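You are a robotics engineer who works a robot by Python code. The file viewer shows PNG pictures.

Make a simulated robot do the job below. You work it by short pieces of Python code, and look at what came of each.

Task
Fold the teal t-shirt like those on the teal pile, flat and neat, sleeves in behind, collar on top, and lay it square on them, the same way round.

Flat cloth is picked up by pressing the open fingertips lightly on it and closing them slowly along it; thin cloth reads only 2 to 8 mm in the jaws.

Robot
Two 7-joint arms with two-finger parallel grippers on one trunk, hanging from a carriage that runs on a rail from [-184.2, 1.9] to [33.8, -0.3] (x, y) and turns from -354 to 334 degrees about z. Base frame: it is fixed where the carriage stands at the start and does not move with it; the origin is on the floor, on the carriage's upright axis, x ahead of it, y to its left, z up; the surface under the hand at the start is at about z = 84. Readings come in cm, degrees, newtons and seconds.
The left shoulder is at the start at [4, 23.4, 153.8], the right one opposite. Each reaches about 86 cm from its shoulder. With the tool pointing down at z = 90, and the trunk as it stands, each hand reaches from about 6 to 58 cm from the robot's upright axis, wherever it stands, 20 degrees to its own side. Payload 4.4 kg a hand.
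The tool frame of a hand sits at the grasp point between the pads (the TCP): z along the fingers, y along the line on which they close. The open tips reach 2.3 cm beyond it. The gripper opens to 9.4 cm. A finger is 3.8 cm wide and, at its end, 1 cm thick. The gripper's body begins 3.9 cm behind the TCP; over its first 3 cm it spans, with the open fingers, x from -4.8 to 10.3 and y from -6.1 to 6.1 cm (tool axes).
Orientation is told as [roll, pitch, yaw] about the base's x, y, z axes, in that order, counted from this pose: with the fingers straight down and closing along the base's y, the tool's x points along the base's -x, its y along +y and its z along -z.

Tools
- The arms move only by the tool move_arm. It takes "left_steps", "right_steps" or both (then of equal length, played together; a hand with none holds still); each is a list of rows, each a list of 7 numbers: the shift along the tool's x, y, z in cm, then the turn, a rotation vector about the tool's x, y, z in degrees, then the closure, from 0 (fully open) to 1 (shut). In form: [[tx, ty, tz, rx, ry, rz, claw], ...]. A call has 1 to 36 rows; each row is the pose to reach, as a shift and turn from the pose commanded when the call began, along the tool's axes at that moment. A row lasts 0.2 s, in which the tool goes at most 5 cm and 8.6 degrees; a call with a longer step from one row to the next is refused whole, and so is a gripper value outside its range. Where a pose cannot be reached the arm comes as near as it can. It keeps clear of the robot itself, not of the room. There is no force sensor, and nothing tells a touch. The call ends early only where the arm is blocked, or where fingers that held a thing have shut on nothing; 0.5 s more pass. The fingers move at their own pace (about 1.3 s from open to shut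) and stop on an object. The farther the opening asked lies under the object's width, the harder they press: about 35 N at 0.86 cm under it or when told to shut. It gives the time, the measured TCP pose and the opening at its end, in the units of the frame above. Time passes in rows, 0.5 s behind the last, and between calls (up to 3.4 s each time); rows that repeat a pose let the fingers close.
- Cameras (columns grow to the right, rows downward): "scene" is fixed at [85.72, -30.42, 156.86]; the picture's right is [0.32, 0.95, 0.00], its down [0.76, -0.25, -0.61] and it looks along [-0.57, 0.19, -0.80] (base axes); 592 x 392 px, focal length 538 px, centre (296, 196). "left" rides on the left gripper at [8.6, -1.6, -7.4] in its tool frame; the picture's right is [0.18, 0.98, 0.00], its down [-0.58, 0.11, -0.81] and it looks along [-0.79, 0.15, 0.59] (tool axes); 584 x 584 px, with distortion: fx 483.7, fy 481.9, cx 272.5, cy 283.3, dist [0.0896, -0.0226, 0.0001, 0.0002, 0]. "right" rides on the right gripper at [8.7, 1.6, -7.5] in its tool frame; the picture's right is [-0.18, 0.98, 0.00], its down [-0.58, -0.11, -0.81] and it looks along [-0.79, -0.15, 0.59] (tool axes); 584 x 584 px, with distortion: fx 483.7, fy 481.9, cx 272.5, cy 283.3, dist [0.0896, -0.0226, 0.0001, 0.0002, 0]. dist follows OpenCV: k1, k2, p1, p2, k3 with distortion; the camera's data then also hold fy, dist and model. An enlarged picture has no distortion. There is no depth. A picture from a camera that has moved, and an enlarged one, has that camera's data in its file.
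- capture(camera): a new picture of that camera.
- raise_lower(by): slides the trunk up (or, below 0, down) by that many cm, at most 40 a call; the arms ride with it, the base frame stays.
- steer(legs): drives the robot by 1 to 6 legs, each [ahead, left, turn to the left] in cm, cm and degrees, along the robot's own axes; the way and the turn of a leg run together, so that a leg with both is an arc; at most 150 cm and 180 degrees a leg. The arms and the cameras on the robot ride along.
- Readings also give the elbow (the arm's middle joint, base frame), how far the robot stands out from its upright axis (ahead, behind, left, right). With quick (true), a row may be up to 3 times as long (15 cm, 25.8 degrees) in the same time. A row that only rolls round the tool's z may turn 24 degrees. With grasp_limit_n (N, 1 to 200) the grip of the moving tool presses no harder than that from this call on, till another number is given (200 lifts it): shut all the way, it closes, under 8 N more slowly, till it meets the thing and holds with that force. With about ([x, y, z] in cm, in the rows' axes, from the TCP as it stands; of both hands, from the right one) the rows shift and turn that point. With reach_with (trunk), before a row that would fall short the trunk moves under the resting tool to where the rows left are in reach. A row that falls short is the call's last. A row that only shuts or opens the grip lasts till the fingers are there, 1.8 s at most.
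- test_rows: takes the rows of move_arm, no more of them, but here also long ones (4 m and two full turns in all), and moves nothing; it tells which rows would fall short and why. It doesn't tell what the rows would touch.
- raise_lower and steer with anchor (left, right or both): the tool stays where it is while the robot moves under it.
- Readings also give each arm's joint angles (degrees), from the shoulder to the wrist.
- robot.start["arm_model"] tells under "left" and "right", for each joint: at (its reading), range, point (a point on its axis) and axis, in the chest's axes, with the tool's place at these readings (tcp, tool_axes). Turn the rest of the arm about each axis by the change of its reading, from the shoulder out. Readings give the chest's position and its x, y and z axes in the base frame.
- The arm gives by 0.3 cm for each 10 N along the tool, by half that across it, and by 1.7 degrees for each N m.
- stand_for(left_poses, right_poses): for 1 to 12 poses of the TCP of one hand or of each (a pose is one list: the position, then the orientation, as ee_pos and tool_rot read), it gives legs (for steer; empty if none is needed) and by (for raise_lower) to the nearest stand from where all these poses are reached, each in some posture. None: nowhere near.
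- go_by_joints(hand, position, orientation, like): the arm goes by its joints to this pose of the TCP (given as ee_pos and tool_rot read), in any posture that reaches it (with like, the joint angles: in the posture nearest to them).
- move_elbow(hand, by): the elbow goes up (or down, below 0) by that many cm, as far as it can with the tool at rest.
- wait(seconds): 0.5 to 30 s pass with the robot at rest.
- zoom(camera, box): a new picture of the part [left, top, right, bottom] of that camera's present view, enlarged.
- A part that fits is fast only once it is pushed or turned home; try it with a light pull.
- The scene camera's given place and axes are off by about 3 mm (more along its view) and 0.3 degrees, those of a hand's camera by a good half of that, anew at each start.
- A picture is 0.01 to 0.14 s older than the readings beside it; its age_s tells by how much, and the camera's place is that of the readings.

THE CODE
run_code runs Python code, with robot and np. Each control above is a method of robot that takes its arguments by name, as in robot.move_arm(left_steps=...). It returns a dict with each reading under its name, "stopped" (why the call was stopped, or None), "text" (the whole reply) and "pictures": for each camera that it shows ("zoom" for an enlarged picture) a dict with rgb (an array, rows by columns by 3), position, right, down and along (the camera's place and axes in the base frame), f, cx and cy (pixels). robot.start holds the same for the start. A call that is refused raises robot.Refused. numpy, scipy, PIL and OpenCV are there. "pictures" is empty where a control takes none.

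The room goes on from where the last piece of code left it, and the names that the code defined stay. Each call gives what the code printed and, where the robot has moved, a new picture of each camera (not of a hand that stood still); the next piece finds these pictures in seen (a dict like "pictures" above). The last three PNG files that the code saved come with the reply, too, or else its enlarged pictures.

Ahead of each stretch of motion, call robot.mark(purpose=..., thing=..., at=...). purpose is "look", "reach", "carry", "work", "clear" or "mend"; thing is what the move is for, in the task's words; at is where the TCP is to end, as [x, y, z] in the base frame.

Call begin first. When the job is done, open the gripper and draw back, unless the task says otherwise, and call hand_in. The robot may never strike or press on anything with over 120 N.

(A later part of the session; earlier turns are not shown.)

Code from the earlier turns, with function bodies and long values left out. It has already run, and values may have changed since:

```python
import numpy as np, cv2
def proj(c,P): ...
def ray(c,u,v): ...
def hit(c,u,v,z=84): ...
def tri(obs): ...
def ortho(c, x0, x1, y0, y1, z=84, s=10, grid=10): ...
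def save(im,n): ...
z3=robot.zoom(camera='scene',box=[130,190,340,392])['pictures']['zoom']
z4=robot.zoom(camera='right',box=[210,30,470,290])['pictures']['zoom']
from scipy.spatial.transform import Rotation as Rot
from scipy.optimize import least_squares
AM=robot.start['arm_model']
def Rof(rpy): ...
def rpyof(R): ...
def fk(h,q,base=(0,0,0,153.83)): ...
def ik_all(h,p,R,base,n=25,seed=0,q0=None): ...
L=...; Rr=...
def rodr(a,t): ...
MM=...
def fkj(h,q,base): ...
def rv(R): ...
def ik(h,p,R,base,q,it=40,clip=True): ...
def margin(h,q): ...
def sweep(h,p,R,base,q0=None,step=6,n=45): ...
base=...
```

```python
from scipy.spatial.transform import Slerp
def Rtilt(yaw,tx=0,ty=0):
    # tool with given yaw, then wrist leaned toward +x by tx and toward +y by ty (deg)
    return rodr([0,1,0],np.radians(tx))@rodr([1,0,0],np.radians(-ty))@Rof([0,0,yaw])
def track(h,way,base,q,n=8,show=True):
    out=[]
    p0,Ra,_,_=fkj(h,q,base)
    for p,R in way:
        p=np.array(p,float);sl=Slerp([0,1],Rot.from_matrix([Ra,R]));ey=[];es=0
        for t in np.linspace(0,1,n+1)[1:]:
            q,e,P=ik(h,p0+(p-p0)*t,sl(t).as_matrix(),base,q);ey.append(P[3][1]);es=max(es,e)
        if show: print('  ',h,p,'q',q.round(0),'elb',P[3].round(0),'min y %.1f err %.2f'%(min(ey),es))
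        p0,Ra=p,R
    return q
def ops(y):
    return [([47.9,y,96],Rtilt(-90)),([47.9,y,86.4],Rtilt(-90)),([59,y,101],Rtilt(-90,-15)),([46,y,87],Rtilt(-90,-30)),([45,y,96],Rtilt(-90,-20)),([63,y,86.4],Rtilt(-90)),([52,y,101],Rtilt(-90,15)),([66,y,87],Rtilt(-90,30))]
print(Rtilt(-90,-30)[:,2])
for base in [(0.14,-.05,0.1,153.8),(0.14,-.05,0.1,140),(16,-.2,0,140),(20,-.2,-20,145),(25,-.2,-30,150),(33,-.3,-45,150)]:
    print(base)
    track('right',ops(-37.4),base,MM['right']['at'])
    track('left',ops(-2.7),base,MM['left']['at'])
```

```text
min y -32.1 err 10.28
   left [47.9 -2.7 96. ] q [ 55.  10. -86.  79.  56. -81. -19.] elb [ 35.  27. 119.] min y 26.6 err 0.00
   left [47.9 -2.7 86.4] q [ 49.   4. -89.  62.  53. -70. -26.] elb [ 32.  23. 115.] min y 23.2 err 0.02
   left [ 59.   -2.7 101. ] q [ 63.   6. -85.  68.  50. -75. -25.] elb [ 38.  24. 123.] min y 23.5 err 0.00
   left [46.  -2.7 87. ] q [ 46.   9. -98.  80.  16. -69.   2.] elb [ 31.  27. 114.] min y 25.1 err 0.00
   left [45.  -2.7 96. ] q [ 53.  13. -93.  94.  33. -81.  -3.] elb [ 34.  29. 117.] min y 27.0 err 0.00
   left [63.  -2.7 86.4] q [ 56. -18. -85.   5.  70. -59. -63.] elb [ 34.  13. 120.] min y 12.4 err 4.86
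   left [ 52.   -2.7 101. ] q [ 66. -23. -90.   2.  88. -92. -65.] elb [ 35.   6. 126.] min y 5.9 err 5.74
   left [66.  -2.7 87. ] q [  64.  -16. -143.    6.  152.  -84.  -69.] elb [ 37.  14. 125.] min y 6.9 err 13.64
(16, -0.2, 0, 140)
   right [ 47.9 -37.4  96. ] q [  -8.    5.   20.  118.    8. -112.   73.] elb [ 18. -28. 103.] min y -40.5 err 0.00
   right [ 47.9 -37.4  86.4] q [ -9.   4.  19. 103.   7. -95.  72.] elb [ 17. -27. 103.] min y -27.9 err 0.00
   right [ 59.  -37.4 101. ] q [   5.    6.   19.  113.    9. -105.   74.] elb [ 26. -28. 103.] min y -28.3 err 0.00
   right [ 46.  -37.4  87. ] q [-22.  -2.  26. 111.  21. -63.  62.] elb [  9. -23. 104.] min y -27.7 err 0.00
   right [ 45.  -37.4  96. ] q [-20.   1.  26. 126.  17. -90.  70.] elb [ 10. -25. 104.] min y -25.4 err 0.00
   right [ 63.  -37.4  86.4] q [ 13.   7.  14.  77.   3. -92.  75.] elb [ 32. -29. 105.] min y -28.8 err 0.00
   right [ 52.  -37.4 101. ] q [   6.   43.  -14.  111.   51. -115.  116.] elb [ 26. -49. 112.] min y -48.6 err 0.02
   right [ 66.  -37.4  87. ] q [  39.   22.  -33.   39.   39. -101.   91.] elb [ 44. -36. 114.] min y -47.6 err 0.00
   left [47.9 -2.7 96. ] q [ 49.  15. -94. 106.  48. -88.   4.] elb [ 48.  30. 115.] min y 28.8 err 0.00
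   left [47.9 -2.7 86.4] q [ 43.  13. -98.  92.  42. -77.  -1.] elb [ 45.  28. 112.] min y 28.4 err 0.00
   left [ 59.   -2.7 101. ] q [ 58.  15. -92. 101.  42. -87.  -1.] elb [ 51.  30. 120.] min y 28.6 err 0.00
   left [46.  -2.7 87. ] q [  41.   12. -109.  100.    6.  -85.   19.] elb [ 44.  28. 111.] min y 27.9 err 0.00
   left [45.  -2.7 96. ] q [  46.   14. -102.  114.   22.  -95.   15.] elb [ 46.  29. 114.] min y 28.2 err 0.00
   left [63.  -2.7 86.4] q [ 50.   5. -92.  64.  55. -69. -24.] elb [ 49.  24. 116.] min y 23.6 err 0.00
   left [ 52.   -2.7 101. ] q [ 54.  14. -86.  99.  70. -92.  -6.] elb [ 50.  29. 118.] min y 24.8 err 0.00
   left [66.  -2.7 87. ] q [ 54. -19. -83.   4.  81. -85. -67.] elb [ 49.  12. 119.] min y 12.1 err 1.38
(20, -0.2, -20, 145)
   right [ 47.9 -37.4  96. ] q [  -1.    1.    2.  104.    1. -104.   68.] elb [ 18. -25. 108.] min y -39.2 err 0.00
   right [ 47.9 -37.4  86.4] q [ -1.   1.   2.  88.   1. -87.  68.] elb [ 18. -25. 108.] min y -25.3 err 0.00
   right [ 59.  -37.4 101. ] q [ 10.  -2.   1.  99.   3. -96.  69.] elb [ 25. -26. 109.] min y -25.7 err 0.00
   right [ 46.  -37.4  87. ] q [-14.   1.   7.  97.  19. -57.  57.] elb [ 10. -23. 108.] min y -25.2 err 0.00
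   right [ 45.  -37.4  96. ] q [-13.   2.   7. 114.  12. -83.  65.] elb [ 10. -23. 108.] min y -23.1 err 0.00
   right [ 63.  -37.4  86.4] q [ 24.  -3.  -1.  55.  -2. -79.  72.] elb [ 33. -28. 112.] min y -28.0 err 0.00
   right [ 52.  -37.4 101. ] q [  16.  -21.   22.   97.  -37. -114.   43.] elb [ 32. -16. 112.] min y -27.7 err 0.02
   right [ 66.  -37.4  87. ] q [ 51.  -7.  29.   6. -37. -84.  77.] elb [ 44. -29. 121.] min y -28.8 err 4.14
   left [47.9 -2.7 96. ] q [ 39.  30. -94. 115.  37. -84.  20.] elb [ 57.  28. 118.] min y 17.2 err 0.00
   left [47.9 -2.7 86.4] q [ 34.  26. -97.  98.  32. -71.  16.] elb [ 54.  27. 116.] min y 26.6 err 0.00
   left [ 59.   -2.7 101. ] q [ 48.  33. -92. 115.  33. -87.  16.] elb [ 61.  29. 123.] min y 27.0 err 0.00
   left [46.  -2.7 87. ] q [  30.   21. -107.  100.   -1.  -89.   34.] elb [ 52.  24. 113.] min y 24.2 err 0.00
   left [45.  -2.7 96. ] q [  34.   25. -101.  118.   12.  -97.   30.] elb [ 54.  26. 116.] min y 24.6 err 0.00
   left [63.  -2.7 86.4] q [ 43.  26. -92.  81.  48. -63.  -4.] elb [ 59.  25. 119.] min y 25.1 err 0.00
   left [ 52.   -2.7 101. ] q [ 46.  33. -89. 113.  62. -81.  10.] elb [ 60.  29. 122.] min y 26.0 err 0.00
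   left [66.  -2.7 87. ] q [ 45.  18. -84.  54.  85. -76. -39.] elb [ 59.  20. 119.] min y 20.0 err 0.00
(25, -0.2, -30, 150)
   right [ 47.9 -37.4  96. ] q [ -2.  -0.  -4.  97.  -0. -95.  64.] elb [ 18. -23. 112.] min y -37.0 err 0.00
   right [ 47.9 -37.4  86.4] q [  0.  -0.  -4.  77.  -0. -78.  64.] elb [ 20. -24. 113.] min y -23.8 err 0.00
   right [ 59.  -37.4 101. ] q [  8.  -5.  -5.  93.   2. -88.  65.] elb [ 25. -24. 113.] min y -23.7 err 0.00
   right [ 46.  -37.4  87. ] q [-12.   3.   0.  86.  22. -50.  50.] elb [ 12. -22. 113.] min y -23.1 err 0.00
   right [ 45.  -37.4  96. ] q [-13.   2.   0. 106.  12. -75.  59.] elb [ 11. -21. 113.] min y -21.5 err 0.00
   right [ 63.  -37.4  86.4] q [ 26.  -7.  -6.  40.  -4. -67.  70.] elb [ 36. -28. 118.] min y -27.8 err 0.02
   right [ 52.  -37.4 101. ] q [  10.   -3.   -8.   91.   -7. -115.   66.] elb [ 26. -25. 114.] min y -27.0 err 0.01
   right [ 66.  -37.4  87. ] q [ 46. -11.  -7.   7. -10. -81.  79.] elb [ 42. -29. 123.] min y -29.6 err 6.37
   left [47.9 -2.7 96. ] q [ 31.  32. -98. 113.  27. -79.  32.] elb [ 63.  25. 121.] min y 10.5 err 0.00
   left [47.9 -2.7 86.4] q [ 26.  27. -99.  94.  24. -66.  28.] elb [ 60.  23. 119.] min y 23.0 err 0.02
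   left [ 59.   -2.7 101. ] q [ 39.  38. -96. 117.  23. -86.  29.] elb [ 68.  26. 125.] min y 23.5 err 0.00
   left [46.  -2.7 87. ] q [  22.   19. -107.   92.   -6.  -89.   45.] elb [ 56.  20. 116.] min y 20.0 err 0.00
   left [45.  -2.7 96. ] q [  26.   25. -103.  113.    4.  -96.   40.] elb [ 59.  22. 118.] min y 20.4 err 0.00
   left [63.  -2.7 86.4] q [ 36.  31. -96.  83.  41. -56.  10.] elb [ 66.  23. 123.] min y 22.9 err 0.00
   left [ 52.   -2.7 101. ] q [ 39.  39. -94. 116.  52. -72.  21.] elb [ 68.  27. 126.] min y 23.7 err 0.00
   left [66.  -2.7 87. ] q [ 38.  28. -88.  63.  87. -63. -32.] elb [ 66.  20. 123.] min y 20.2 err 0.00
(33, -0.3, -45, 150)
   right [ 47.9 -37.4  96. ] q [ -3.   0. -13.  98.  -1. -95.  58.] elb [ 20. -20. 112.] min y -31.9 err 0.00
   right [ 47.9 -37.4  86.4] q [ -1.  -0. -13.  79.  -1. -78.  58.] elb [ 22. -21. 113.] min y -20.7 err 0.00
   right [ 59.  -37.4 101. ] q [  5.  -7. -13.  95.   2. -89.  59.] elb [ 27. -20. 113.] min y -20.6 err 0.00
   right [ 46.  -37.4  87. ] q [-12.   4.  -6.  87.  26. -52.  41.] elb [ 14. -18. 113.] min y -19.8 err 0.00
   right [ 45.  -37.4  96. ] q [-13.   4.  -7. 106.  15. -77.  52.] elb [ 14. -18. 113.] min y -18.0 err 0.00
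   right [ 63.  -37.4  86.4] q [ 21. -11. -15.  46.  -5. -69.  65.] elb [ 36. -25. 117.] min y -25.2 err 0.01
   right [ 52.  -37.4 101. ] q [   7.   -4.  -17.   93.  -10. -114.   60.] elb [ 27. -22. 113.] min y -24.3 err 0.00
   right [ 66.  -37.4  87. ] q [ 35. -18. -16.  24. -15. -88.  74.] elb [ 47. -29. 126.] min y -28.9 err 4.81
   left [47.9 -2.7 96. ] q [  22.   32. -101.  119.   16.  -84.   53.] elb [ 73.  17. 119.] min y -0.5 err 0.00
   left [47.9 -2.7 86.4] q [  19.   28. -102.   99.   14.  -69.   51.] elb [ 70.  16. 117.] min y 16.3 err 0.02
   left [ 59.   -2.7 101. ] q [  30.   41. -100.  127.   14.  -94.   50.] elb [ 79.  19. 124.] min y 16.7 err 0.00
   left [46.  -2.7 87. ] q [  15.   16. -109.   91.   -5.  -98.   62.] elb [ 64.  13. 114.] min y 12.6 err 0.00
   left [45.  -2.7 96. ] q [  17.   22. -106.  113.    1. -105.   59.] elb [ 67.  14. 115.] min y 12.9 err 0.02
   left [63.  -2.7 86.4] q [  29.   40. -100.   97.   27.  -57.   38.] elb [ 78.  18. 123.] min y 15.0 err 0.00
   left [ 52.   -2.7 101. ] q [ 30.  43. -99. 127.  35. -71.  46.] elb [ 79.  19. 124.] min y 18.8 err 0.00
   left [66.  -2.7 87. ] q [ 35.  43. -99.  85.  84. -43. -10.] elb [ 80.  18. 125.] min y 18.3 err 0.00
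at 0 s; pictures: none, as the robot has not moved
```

```python
from scipy.interpolate import PchipInterpolator, CubicSpline
ST={'last':robot.start}
CMD={h:[np.array(robot.start[h+'_ee_pos']),Rof(robot.start[h+'_tool_rot']),0.0] for h in ('left','right')}
def sync(r,hands=('left','right')):
    ST['last']=r
    for h in hands: CMD[h][0]=np.array(r[h+'_ee_pos']);CMD[h][1]=Rof(r[h+'_tool_rot'])
def curbase():
    r=ST['last'];b=r['robot x, y, heading'];return (b[0],b[1],b[2],r['chest position'][2])
def rows(h,poses):
    p0,Ra,_=CMD[h]
    return [[float(v) for v in np.r_[Ra.T@(np.array(p)-p0),np.degrees(Rot.from_matrix(Ra.T@R).as_rotvec()),np.clip(c,0,1)]] for p,R,c in poses]
def ease(n,a=.3):
    t=(np.arange(n)+.5)/n;v=np.minimum(1,np.minimum(t,1-t)/a);return np.cumsum(v)/v.sum()
def spline(h,keys,n,ts=None,start=None,a=.3):
    # keys: (p,R,claw) after the commanded pose
    K=[tuple(CMD[h]) if start is None else start]+list(keys)
    ts=np.linspace(0,1,len(K)) if ts is None else np.r_[0,ts]
    Ra=K[0][1];V=np.array([np.r_[k[0],Rot.from_matrix(k[1]@Ra.T).as_rotvec(),k[2]] for k in K])
    f=PchipInterpolator(ts,V);s=np.clip(ease(n,a),0,1)
    return [(v[:3],Rot.from_rotvec(v[3:6]).as_matrix()@Ra,v[6]) for v in f(s)]
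def steps(h,poses):
    K=[tuple(CMD[h])]+list(poses)
    return round(max(np.linalg.norm(np.array(a[0])-b[0]) for a,b in zip(K,K[1:])),2),round(max(np.degrees(np.linalg.norm(rv(a[1].T@b[1]))) for a,b in zip(K,K[1:])),2)
def predict(h,poses,base=None,q=None):
    base=base or curbase();q=ST['last'][h+'_joint angles'] if q is None else q;ey=[];es=0;mg=999
    for p,R,c in poses:
        q,e,P=ik(h,np.array(p),R,base,q);ey.append(P[3][1]);es=max(es,e);mg=min(mg,margin(h,q).min())
    print(h,'q',q.round(0),'elbow',P[3].round(0),'min y %.1f err %.2f margin %.0f'%(min(ey),es,mg));return q
def show(r):
    for k in ('stopped','t','left_ee_pos','left_tool_rot','left_gripper_width','left_joint angles','left_elbow','right_ee_pos','right_tool_rot','right_gripper_width','right_joint angles','right_elbow','robot x, y, heading','chest position','stands out'):
        print(k,r.get(k),end='; ')
    print()
def test(L=None,R=None):
    kw={}
    if L: kw['left_steps']=rows('left',L);print('L steps',steps('left',L));predict('left',L)
    if R: kw['right_steps']=rows('right',R);print('R steps',steps('right',R));predict('right',R)
    print(robot.test_rows(**kw)['text'])
def go(L=None,R=None,**kw):
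    if L: kw['left_steps']=rows('left',L)
    if R: kw['right_steps']=rows('right',R)
    r=robot.move_arm(**kw);ST['last']=r
    for h,X in (('left',L),('right',R)):
        if X: CMD[h]=[np.array(X[-1][0],float),X[-1][1],float(X[-1][2])]
    if r['stopped']: print(r['text']);sync(r)
    show(r);return r
R1=spline('right',[([33.2,-23.7,103],Rtilt(-60),.2)],12)
L1=spline('left',[([51,-3,116],Rtilt(-20),0)],12)
test(L1,R1)
qr=predict('right',R1);ql=predict('left',L1)
print(np.linalg.norm(np.subtract(*fkj('right',[0,0,0,2,0,0,0],(0,0,0,0))[2][[5,1]])),[np.linalg.norm(np.subtract(*fkj('right',[0,0,0,e,0,0,0],(0,0,0,0))[2][[5,1]])).round(1) for e in (10,20,30,40,60,144)])
def ops2(y):
    return [([47.9,y,96],Rtilt(-90)),([47.9,y,86.4],Rtilt(-90)),([58,y,101],Rtilt(-90,-10)),([45,y,87],Rtilt(-90,-30)),([44,y,95],Rtilt(-90,-20)),([61,y,86.4],Rtilt(-90)),([51,y,101],Rtilt(-90,10)),([64,y,87],Rtilt(-90,28)),([65,y,95],Rtilt(-90,15))]
for base in [(31,-.3,-30,153.8),(33,-.3,-28,153.8)]:
    print(base)
    track('right',ops2(-37.4)+[([48.5,-21,86.5],Rtilt(0)),([48.5,-21,109],Rtilt(0))],base,qr)
    track('left',ops2(-2.7)+[([62,-21,86.5],Rtilt(-179)),([62,-21,109],Rtilt(-179))],base,ql)
```

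```text
L steps (np.float64(0.44), np.float64(2.37))
left q [ 53.   7. -71.  79.  51. -94.  44.] elbow [ 35.  25. 132.] min y 25.3 err 0.00 margin 18
R steps (np.float64(1.97), np.float64(7.11))
right q [ -10.    2.   -1.  111.    2. -100.   62.] elbow [  1. -25. 116.] min y -41.3 err 0.02 margin 0
every row is in reach
right q [ -10.    2.   -1.  111.    2. -100.   62.] elbow [  1. -25. 116.] min y -41.3 err 0.02 margin 0
left q [ 53.   7. -71.  79.  51. -94.  44.] elbow [ 35.  25. 132.] min y 25.3 err 0.00 margin 18
70.10482565036664 [np.float64(70.3), np.float64(70.0), np.float64(69.2), np.float64(67.9), np.float64(63.8), np.float64(28.0)]
(31, -0.3, -30, 153.8)
   right [ 47.9 -37.4  96. ] q [-10.   2.  -2.  98.   2. -88.  62.] elb [ 19. -22. 116.] min y -22.0 err 0.01
   right [ 47.9 -37.4  86.4] q [ -6.   2.  -2.  76.   2. -71.  62.] elb [ 22. -23. 116.] min y -23.2 err 0.00
   right [ 58.  -37.4 101. ] q [ -0.  -2.  -3.  97.   2. -88.  63.] elb [ 26. -23. 116.] min y -22.9 err 0.00
   right [ 45.  -37.4  87. ] q [-18.   6.   1.  83.  31. -42.  43.] elb [ 13. -22. 117.] min y -22.1 err 0.00
   right [ 44.  -37.4  95. ] q [-21.   5.   3. 103.  18. -65.  55.] elb [ 12. -20. 118.] min y -21.5 err 0.00
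   right [ 61.  -37.4  86.4] q [ 14.  -4.  -4.  52.  -3. -67.  66.] elb [ 35. -26. 118.] min y -26.1 err 0.00
   right [ 51.  -37.4 101. ] q [  -2.   -0.   -4.   99.   -5. -106.   63.] elb [ 24. -23. 116.] min y -25.3 err 0.00
   right [ 64.  -37.4  87. ] q [ 35.  -8.  -7.  17. -11. -79.  76.] elb [ 49. -31. 129.] min y -30.9 err 2.94
   right [ 65.  -37.4  95. ] q [ 22.  -7.  -6.  55. -10. -92.  70.] elb [ 40. -27. 121.] min y -31.1 err 1.95
   right [ 48.5 -21.   86.5] q [ -7.   8. -37.  81.   2. -71.   7.] elb [ 19. -25. 116.] min y -25.3 err 0.00
   right [ 48.5 -21.  109. ] q [  -9.   11.  -36.  124.    4. -110.    9.] elb [ 17. -26. 117.] min y -25.6 err 0.00
   left [47.9 -2.7 96. ] q [  26.   26. -103.  108.   20.  -77.   37.] elb [ 66.  23. 122.] min y 7.4 err 0.00
   left [47.9 -2.7 86.4] q [  22.   21. -104.   87.   19.  -63.   34.] elb [ 63.  21. 120.] min y 20.7 err 0.02
   left [ 58.   -2.7 101. ] q [  35.   33. -100.  115.   21.  -84.   35.] elb [ 71.  24. 126.] min y 21.3 err 0.00
   left [45.  -2.7 87. ] q [  16.   12. -111.   81.   -8.  -87.   51.] elb [ 57.  17. 118.] min y 17.3 err 0.00
   left [44.  -2.7 95. ] q [  20.   18. -109.  102.   -0.  -94.   46.] elb [ 60.  20. 119.] min y 17.7 err 0.02
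   left [61.  -2.7 86.4] q [  32.   26. -102.   82.   33.  -54.   21.] elb [ 69.  21. 124.] min y 20.4 err 0.00
   left [ 51.   -2.7 101. ] q [  34.   32. -101.  115.   37.  -74.   32.] elb [ 70.  24. 126.] min y 21.8 err 0.00
   left [64.  -2.7 87. ] q [ 35.  26. -96.  67.  82. -53. -22.] elb [ 70.  20. 125.] min y 20.0 err 0.00
   left [65.  -2.7 95. ] q [  42.   35. -100.   92.   60.  -57.    6.] elb [ 74.  24. 129.] min y 20.6 err 0.00
   left [ 62.  -21.   86.5] q [  44.   -3. -117.   50.   61.  -47.  -73.] elb [ 66.   2. 126.] min y 1.6 err 0.00
   left [ 62. -21. 109.] q [  67.   11. -112.   98.   62.  -69.  -52.] elb [ 78.   5. 138.] min y 2.3 err 0.00
(33, -0.3, -28, 153.8)
   right [ 47.9 -37.4  96. ] q [-14.   3.   1. 101.   3. -88.  62.] elb [ 19. -22. 117.] min y -22.3 err 0.01
   right [ 47.9 -37.4  86.4] q [ -9.   3.   0.  80.   3. -71.  61.] elb [ 22. -23. 116.] min y -22.9 err 0.00
   right [ 58.  -37.4 101. ] q [ -4.  -1.  -1. 101.   4. -88.  63.] elb [ 26. -23. 116.] min y -22.7 err 0.00
   right [ 45.  -37.4  87. ] q [-22.   7.   3.  85.  33. -40.  42.] elb [ 14. -22. 118.] min y -22.0 err 0.00
   right [ 44.  -37.4  95. ] q [-25.   6.   6. 105.  20. -64.  54.] elb [ 12. -20. 119.] min y -21.6 err 0.00
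   right [ 61.  -37.4  86.4] q [  9.  -3.  -2.  59.  -2. -69.  66.] elb [ 34. -25. 117.] min y -25.5 err 0.00
   right [ 51.  -37.4 101. ] q [  -6.    1.   -2.  103.   -4. -106.   63.] elb [ 24. -23. 116.] min y -24.8 err 0.00
   right [ 64.  -37.4  87. ] q [ 39.  -7.  -5.   7. -11. -73.  77.] elb [ 47. -30. 124.] min y -29.5 err 1.28
   right [ 65.  -37.4  95. ] q [ 46.  -7.  -5.   2.  -7. -73.  75.] elb [ 53. -32. 130.] min y -32.2 err 5.64
   right [ 48.5 -21.   86.5] q [ 24. -15. -21.   2.  -8. -48.   4.] elb [ 46. -22. 122.] min y -30.9 err 12.77
   right [ 48.5 -21.  109. ] q [ 40. -22. -28.   2.   4. -96.   5.] elb [ 54. -20. 130.] min y -21.4 err 27.08
   left [47.9 -2.7 96. ] q [  26.   24. -104.  107.   20.  -79.   38.] elb [ 66.  23. 122.] min y 8.8 err 0.00
   left [47.9 -2.7 86.4] q [  22.   19. -105.   86.   18.  -64.   35.] elb [ 63.  21. 120.] min y 20.7 err 0.02
   left [ 58.   -2.7 101. ] q [  35.   30. -102.  115.   20.  -85.   35.] elb [ 72.  24. 126.] min y 21.3 err 0.00
   left [45.  -2.7 87. ] q [  16.    9. -114.   80.   -8.  -88.   51.] elb [ 57.  17. 117.] min y 17.2 err 0.00
   left [44.  -2.7 95. ] q [  19.   16. -111.  101.   -1.  -95.   47.] elb [ 61.  20. 119.] min y 17.5 err 0.02
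   left [61.  -2.7 86.4] q [  32.   24. -104.   82.   31.  -55.   23.] elb [ 69.  21. 123.] min y 20.3 err 0.00
   left [ 51.   -2.7 101. ] q [  33.   30. -102.  115.   35.  -75.   34.] elb [ 71.  24. 125.] min y 22.0 err 0.00
   left [64.  -2.7 87. ] q [ 35.  24. -98.  68.  80. -53. -20.] elb [ 71.  20. 124.] min y 20.4 err 0.00
   left [65.  -2.7 95. ] q [  42.   33. -101.   93.   58.  -58.    8.] elb [ 75.  24. 129.] min y 21.0 err 0.00
   left [ 62.  -21.   86.5] q [  44.   -5. -119.   50.   60.  -47.  -72.] elb [ 66.   2. 126.] min y 1.6 err 0.00
   left [ 62. -21. 109.] q [  67.    7. -113.   98.   62.  -69.  -51.] elb [ 78.   4. 138.] min y 2.3 err 0.00
at 0 s; pictures: scene
```

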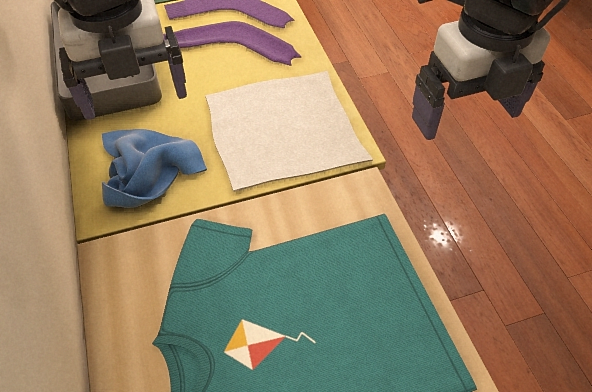

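```python
robot.mark(purpose='reach',thing='teal t-shirt, near side fold line',at=[47.9,-37.4,86.4])
r=go(L1,R1)
```

```text
stopped None; t 3.0; left_ee_pos [51.01, -2.95, 115.98]; left_tool_rot [0.1, 0.2, -19.8]; left_gripper_width 9.4; left_joint angles [52.7, 7.2, -70.9, 78.8, 51.2, -94.1, 44.1]; left_elbow [34.5, 25.2, 131.9]; right_ee_pos [33.17, -23.7, 103.0]; right_tool_rot [-0.1, 0.1, -59.7]; right_gripper_width 7.5; right_joint angles [-8.6, 13.6, -11.2, 110.3, 11.7, -98.9, 75.0]; right_elbow [1.5, -31.7, 117.3]; robot x, y, heading [0.14, -0.05, 0.1]; chest position [0.0, 0.0, 153.85]; stands out [56.0, 9.0, 33.0, 38.0];
at 3 s; pictures: scene, right, left
```

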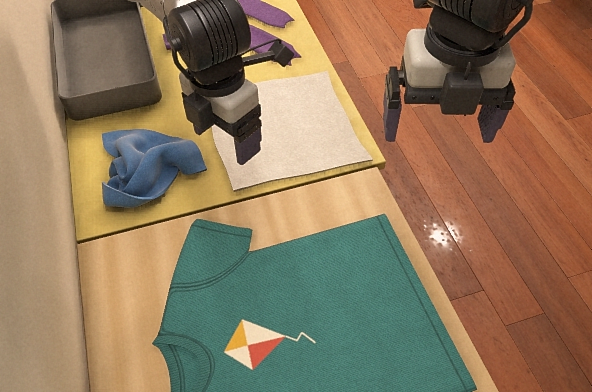

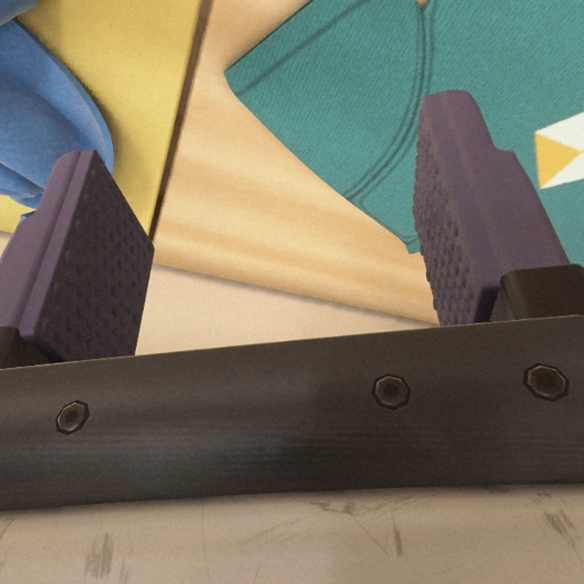

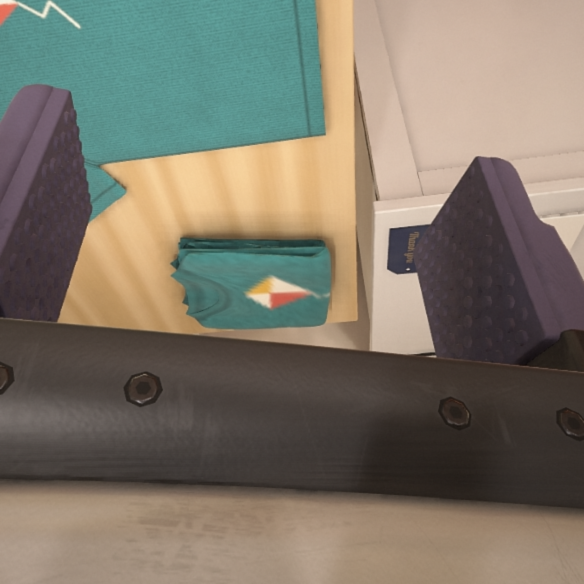

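```python
P1=dict(seen)
zp=robot.zoom(camera='left',box=[160,190,345,375])['pictures']['zoom']
save(ortho(zp,78,106,-27,2,z=87.2,s=25,grid=5),'pile.png')
save(ortho(P1['right'],25,60,-52,-18,z=84.4,s=20,grid=5),'r1.png')
save(zp['rgb'],'zp.png')
```

```text
at 3 s; pictures: pile.png, r1.png, zp.png
```

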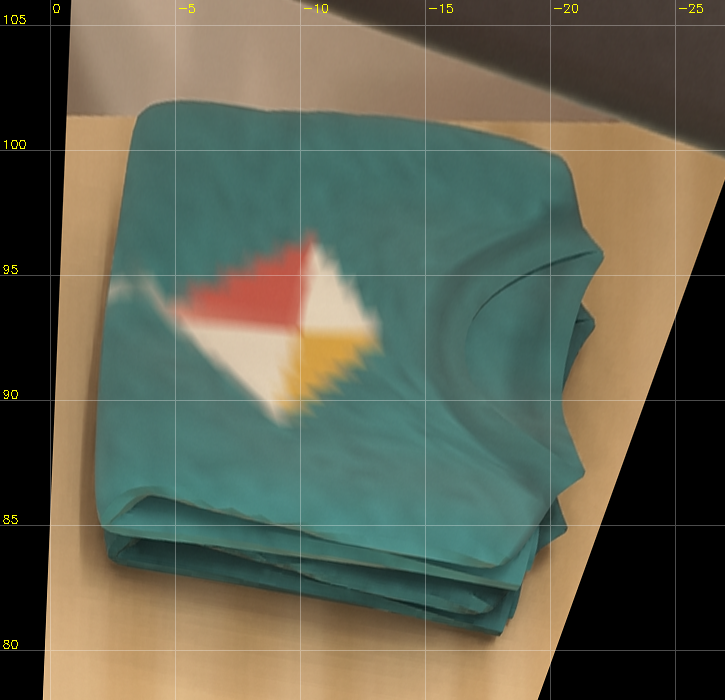

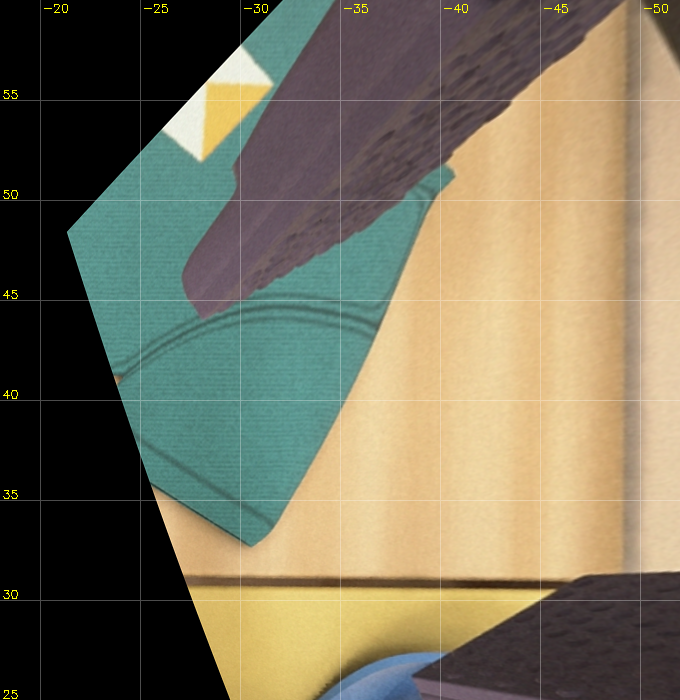

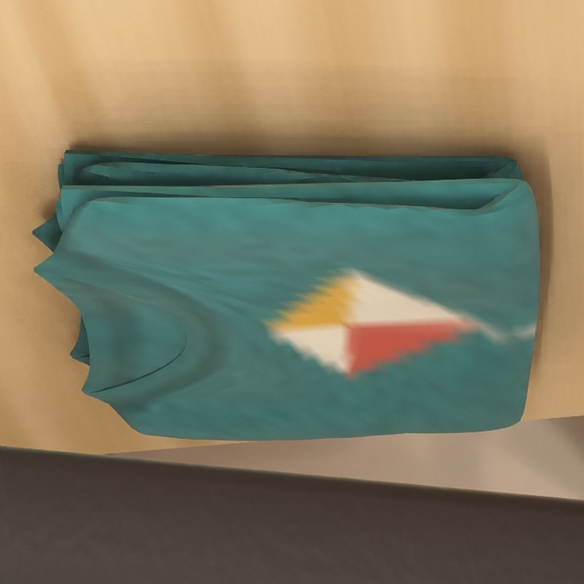

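```python
za=robot.zoom(camera='right',box=[384,80,584,280])['pictures']['zoom']
zb=robot.zoom(camera='left',box=[0,0,120,120])['pictures']['zoom']
zc=robot.zoom(camera='right',box=[200,0,460,260])['pictures']['zoom']
```

```text
at 3 s; pictures: 026_zoom.png, 027_zoom.png, 028_zoom.png
```

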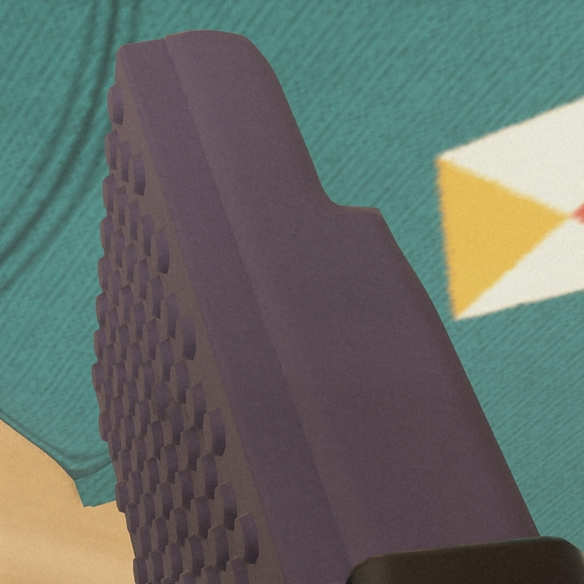

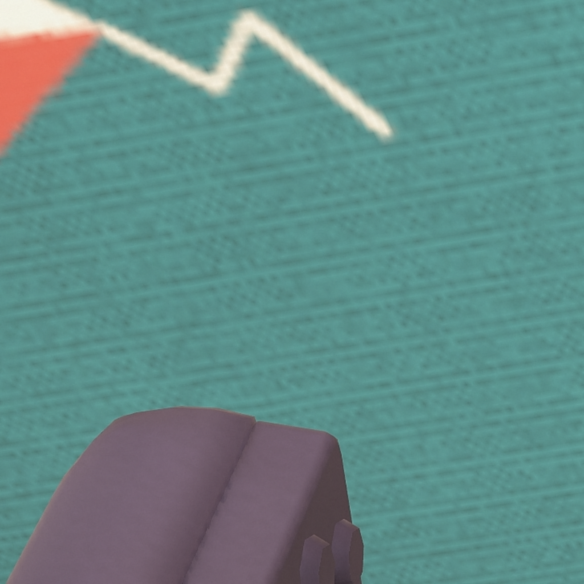

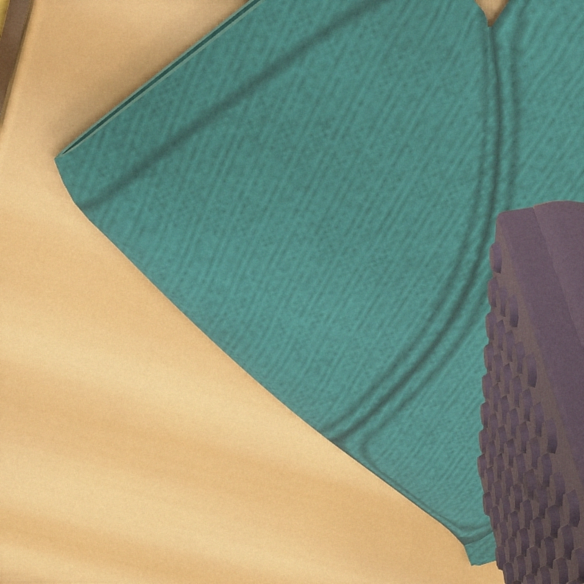

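```python
print(tri([(za,437,156),(z4,360,131)]));print(tri([(za,455,321),(z4,275,230)]));print(tri([(za,567,216),(z4,357,219)]))
print(tri([(za,567,216),(z3,320,301)]))
print(tri([(zb,104,30),(z4,488,207)]),tri([(zb,218,88),(z4,518,224)]),tri([(zb,248,14),(z4,547,202)]))
print(tri([(zb,392,138),(z3,452,296)]))
for n,c,p in [('cuff',zc,(55,157)),('armpit',zc,(490,26)),('shoulder',zc,(331,440)),('neck base',zc,(460,535)),('neck',zc,(472,565)),('hem far',P1['left'],(325,134)),('hem',P1['left'],(316,0)),('side far',P1['left'],(105,164))]:
    print(n,hit(c,*p,84.3))
```

```text
(array([ 52.32, -28.26,  84.02]), [array([2. , 0.7]), array([-0.4, -1.2])])
(array([ 56.29, -31.96,  84.04]), [array([2.8, 1. ]), array([-0.6, -1.6])])
(array([ 56.29, -28.53,  84.1 ]), [array([4.5, 1.6]), array([-0.9, -2.3])])
(array([ 55.97, -28.03,  84.38]), [array([ 16.1, -11.2]), array([-5.1, -0.5])])
(array([ 56.99, -23.07,  83.93]), [array([ 0.1, -1.9]), array([-0.1,  0.6])]) (array([ 58.08, -21.76,  83.95]), [array([ 0.1, -2.2]), array([-0.2,  0.7])]) (array([ 57.1 , -20.69,  84.03]), [array([ 0. , -1.2]), array([-0. ,  0.3])])
(array([ 58.92, -18.79,  85.04]), [array([11. ,  4.4]), array([-2.2, -0.8])])
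cuff [ 32.68 -30.59  84.3 ]
armpit [ 41.21 -24.16  84.3 ]
shoulder [ 43.59 -36.98  84.3 ]
neck base [ 50.   -39.58  84.3 ]
neck [ 51.31 -40.88  84.3 ]
hem far [71.72 -1.14 84.3 ]
hem [59.89 -1.   84.3 ]
side far [ 71.82 -23.29  84.3 ]
at 3 s; pictures: none, as the robot has not moved
```

```python
robot.mark(purpose='reach',thing='teal t-shirt, near side fold line',at=[47.9,-37.4,86.2])
r=robot.steer(legs=[[31,-0.3,-30]],anchor='left');sync(r);show(r);print(r['text'][:300])
```

```text
stopped None; t 9.8; left_ee_pos [51.25, -2.75, 116.01]; left_tool_rot [-0.1, -0.2, -19.5]; left_gripper_width 9.4; left_joint angles [22.4, 30.1, -76.3, 138.9, 30.8, -111.4, 98.7]; left_elbow [64.6, 25.6, 122.8]; right_ee_pos [47.18, -37.2, 103.0]; right_tool_rot [-0.1, 0.2, -89.0]; right_gripper_width 7.5; right_joint angles [-8.6, 13.7, -11.2, 110.3, 11.8, -98.9, 74.9]; right_elbow [15.7, -28.7, 117.3]; robot x, y, heading [29.85, -0.31, -29.4]; chest position [29.86, -0.31, 153.87]; stands out [39.0, 9.0, 47.0, 38.0]; 
t: 9.8
left_ee_pos: [51.25, -2.75, 116.01]
left_tool_rot: [-0.1, -0.2, -19.5]
left_gripper_width: 9.4
left_joint angles: [22.4, 30.1, -76.3, 138.9, 30.8, -111.4, 98.7]
left_elbow: [64.6, 25.6, 122.8]
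right_ee_pos: [47.18, -37.2, 103.0]
right_tool_rot: [-0.1, 0.2, -89.0]
right_gripper_width: 7.5
righ
at 10 s; pictures: scene, right
```

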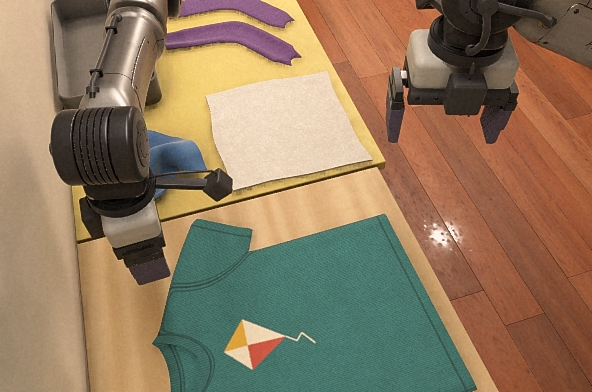

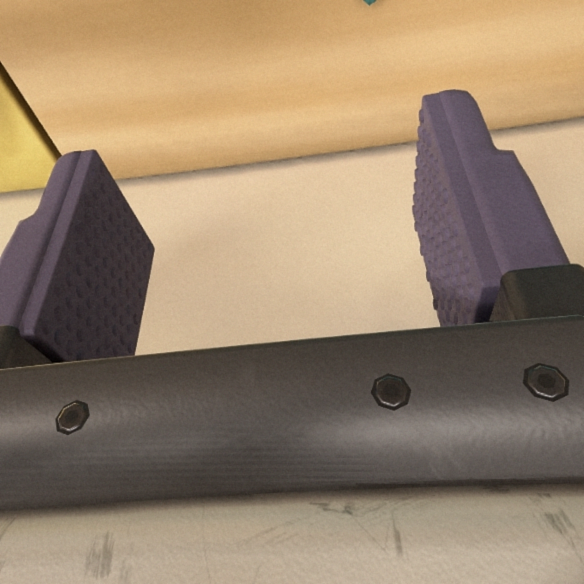

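```python
c5=1-5/9.4
XF=47.85;YL=-2.8;YR=-37.2
L=spline('left',[([XF+.2,YL,93],Rtilt(-87),c5),([XF,YL,87.2],Rtilt(-90),c5)],15,ts=[.72,1])
R=spline('right',[([XF,YR,87.2],Rtilt(-90),c5)],15)
print(steps('left',L),steps('right',R));predict('left',L);predict('right',R)
robot.mark(purpose='reach',thing='teal t-shirt, near side fold line',at=[XF,YL,86.1])
r=go(L,R)
```

```text
(np.float64(3.36), np.float64(11.67)) (np.float64(1.5), np.float64(0.1))
left q [  26.   21. -107.   88.   21.  -62.   36.] elbow [ 63.  20. 121.] min y 20.1 err 0.01 margin 5
right q [ -4.  10. -14.  77.   9. -71.  72.] elbow [ 20. -28. 117.] min y -28.7 err 0.01 margin 16
Traceback (most recent call last):
  File "code18", line 8, in <module>
    r=go(L,R)
  File "code12", line 42, in go
    r=robot.move_arm(**kw);ST['last']=r
Refused: row 4 steps farther than a row can; nothing moved
at 10 s; pictures: scene
```

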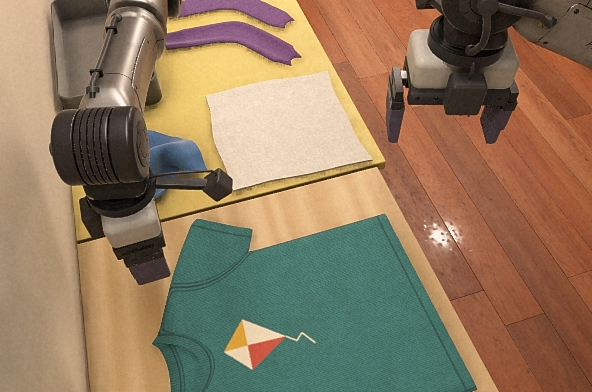

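```python
L=spline('left',[([XF,YL,87.2],Rtilt(-90),c5)],14)
R=spline('right',[([XF,YR,87.2],Rtilt(-90),c5)],14)
print(steps('left',L),steps('right',R))
r=go(L,R)
```

```text
(np.float64(2.96), np.float64(7.19)) (np.float64(1.61), np.float64(0.1))
stopped None; t 13.2; left_ee_pos [47.82, -2.84, 87.16]; left_tool_rot [0.1, -0.1, -90.0]; left_gripper_width 4.9; left_joint angles [26.8, 20.7, -108.5, 88.2, 21.6, -62.0, 37.2]; left_elbow [63.4, 19.8, 121.2]; right_ee_pos [47.85, -37.25, 87.26]; right_tool_rot [0.1, 0.0, -90.1]; right_gripper_width 5.1; right_joint angles [-4.3, 9.2, -13.0, 77.8, 8.5, -71.6, 71.8]; right_elbow [19.5, -27.5, 116.6]; robot x, y, heading [29.85, -0.32, -29.4]; chest position [29.87, -0.33, 153.84]; stands out [39.0, 9.0, 42.0, 35.0];
at 13 s; pictures: scene, right, left
```

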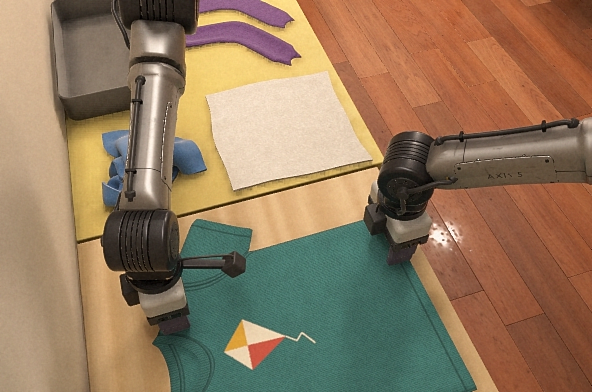

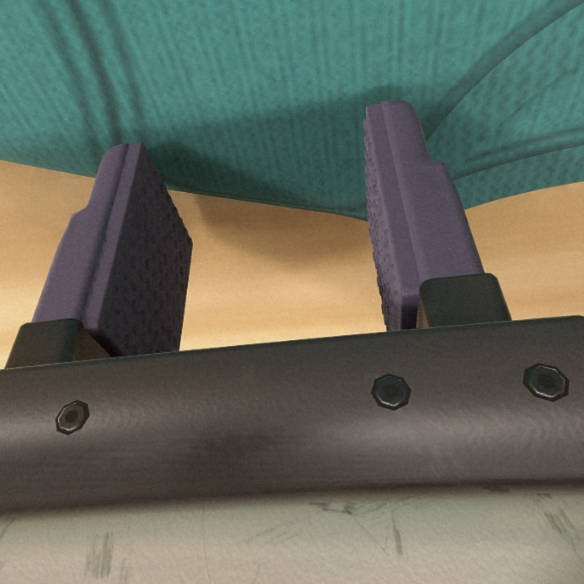

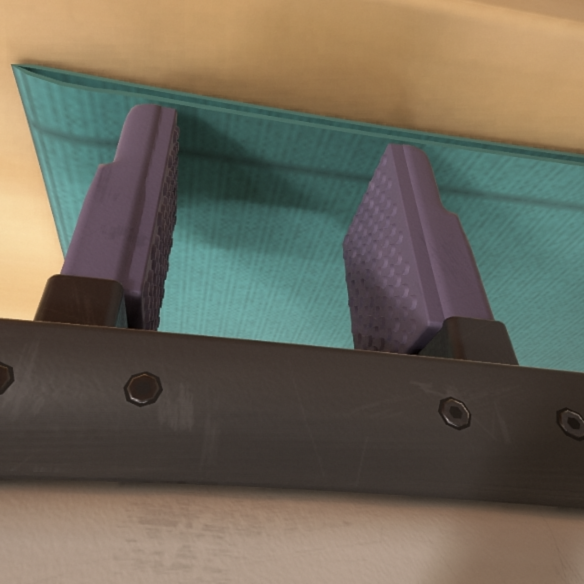

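```python
P2=dict(seen)
for z in (83.7,84,84.3):
    print(z,hit(P2['left'],12,65,z),hit(P2['left'],300,112,z),hit(P2['left'],300,121,z),hit(P2['left'],583,150,z),'R',hit(P2['right'],0,160,z),hit(P2['right'],365,219,z),hit(P2['right'],583,183,z))
zl=robot.zoom(camera='left',box=[0,20,200,220])
zl=robot.zoom(camera='left',box=[220,60,420,260])
```

```text
83.7 [41.52 -1.44 83.7 ] [48.25 -1.32 83.7 ] [48.32 -1.58 83.7 ] [55.98 -1.2  83.7 ] R [ 40.42 -36.05  83.7 ] [ 50.3  -40.24  83.7 ] [ 56.46 -39.97  83.7 ]
84 [41.65 -1.24 84.  ] [48.2  -1.12 84.  ] [48.26 -1.37 84.  ] [55.71 -1.01 84.  ] R [ 40.67 -35.84  84.  ] [ 50.28 -39.92  84.  ] [ 56.27 -39.66  84.  ]
84.3 [41.78 -1.04 84.3 ] [48.14 -0.93 84.3 ] [48.2  -1.16 84.3 ] [55.43 -0.81 84.3 ] R [ 40.92 -35.64  84.3 ] [ 50.26 -39.6   84.3 ] [ 56.08 -39.35  84.3 ]
at 13 s; pictures: 035_zoom.png, 036_zoom.png
```

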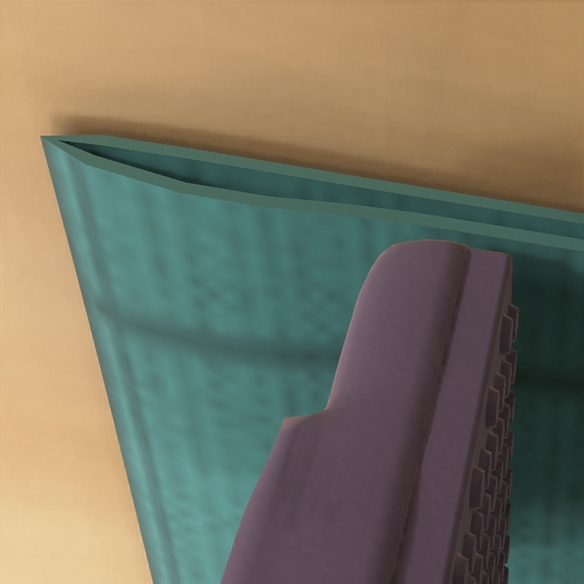

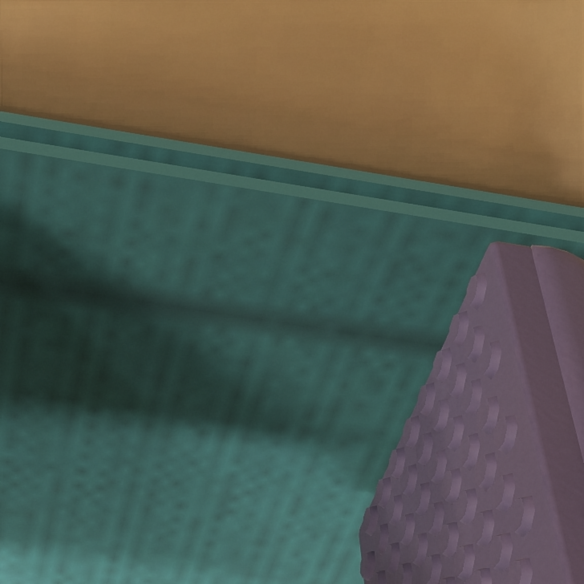

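```python
ZP=86.1
L=[([XF,YL,z],Rtilt(-90),c5) for z in (86.7,86.35,ZP)]
R=[([XF,YR,z],Rtilt(-90),c5) for z in (86.7,86.35,ZP)]
r=go(L,R)
```

```text
stopped None; t 14.5; left_ee_pos [47.84, -2.84, 86.55]; left_tool_rot [0.0, 0.1, -89.9]; left_gripper_width 4.9; left_joint angles [26.4, 20.2, -108.4, 86.6, 21.8, -61.2, 36.7]; left_elbow [63.0, 19.6, 121.0]; right_ee_pos [48.08, -37.31, 86.47]; right_tool_rot [0.3, 0.2, -90.0]; right_gripper_width 4.97; right_joint angles [-3.5, 8.9, -13.0, 75.4, 8.6, -70.0, 71.4]; right_elbow [20.1, -27.5, 116.6]; robot x, y, heading [29.85, -0.32, -29.4]; chest position [29.89, -0.33, 153.85]; stands out [40.0, 9.0, 41.0, 35.0];
at 15 s; pictures: scene, right, left
```

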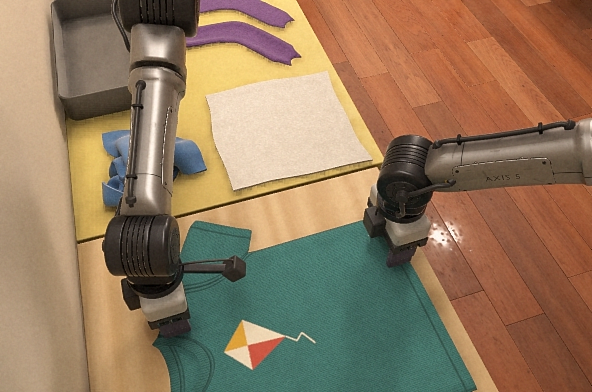

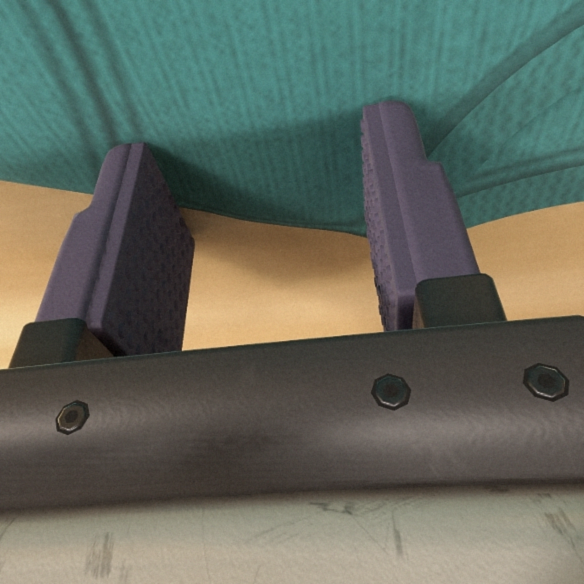

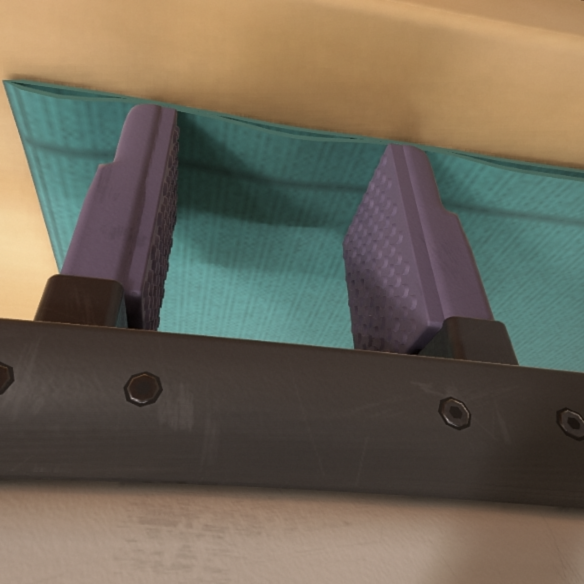

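```python
robot.mark(purpose='work',thing='teal t-shirt, pinch near side fold line',at=[XF,YL,86.3])
cs=list(np.linspace(c5,1,11)[1:])+[1]
L=[([XF,YL,86.28],Rtilt(-90),c) for c in cs]
R=[([XF,YR,86.22],Rtilt(-90),c) for c in cs]
r=go(L,R)
```

```text
stopped None; t 23.1; left_ee_pos [47.84, -2.96, 86.57]; left_tool_rot [-0.1, -0.2, -90.0]; left_gripper_width 0.59; left_joint angles [26.3, 20.2, -108.3, 86.7, 21.7, -61.0, 36.6]; left_elbow [63.0, 19.6, 121.0]; right_ee_pos [48.09, -37.32, 86.5]; right_tool_rot [0.3, 0.1, -89.8]; right_gripper_width 0.64; right_joint angles [-3.6, 8.9, -13.1, 75.5, 8.5, -70.0, 71.3]; right_elbow [20.0, -27.5, 116.6]; robot x, y, heading [29.85, -0.32, -29.4]; chest position [29.9, -0.35, 153.84]; stands out [40.0, 9.0, 41.0, 35.0];
at 23 s; pictures: scene, right, left
```

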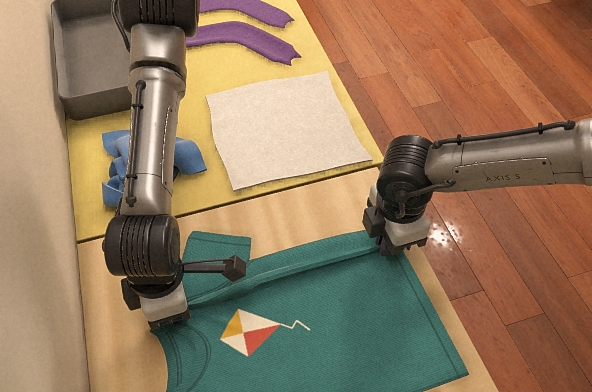

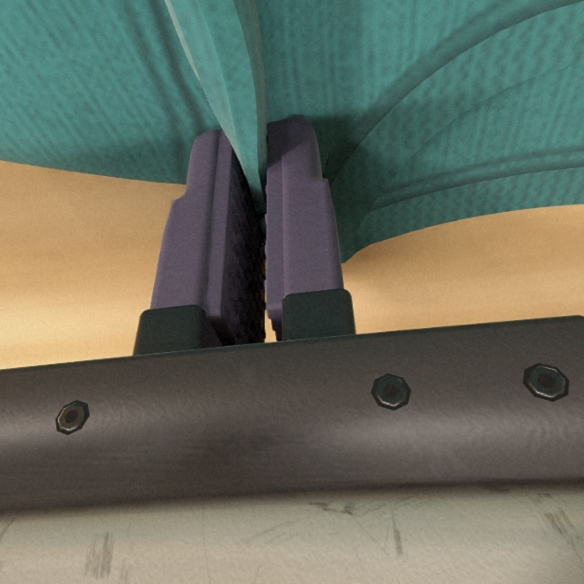

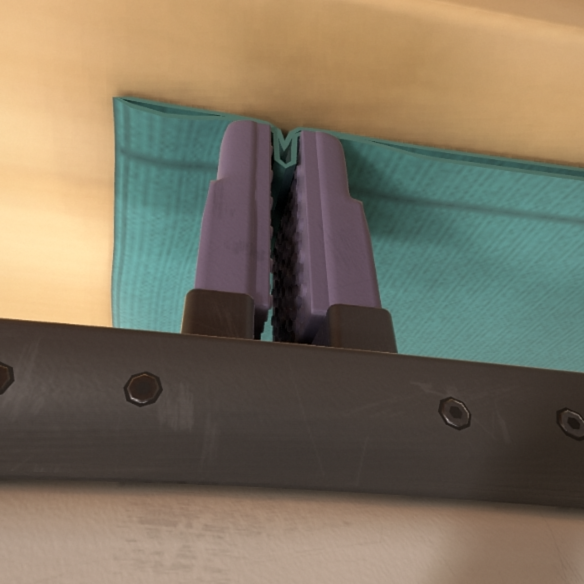

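```python
P3=dict(seen)
zl=robot.zoom(camera='left',box=[230,90,340,200])
zs=robot.zoom(camera='scene',box=[140,190,480,392])
save(ortho(P3['scene'],28,78,-46,4,z=84.3,s=14,grid=5),'s3.png');save(zl['pictures']['zoom']['rgb'],'zl.png');save(zs['pictures']['zoom']['rgb'],'zs.png')
print(hit(P3['left'],114,97,84.3))
```

```text
[44.   -1.08 84.3 ]
at 23 s; pictures: s3.png, zl.png, zs.png
```

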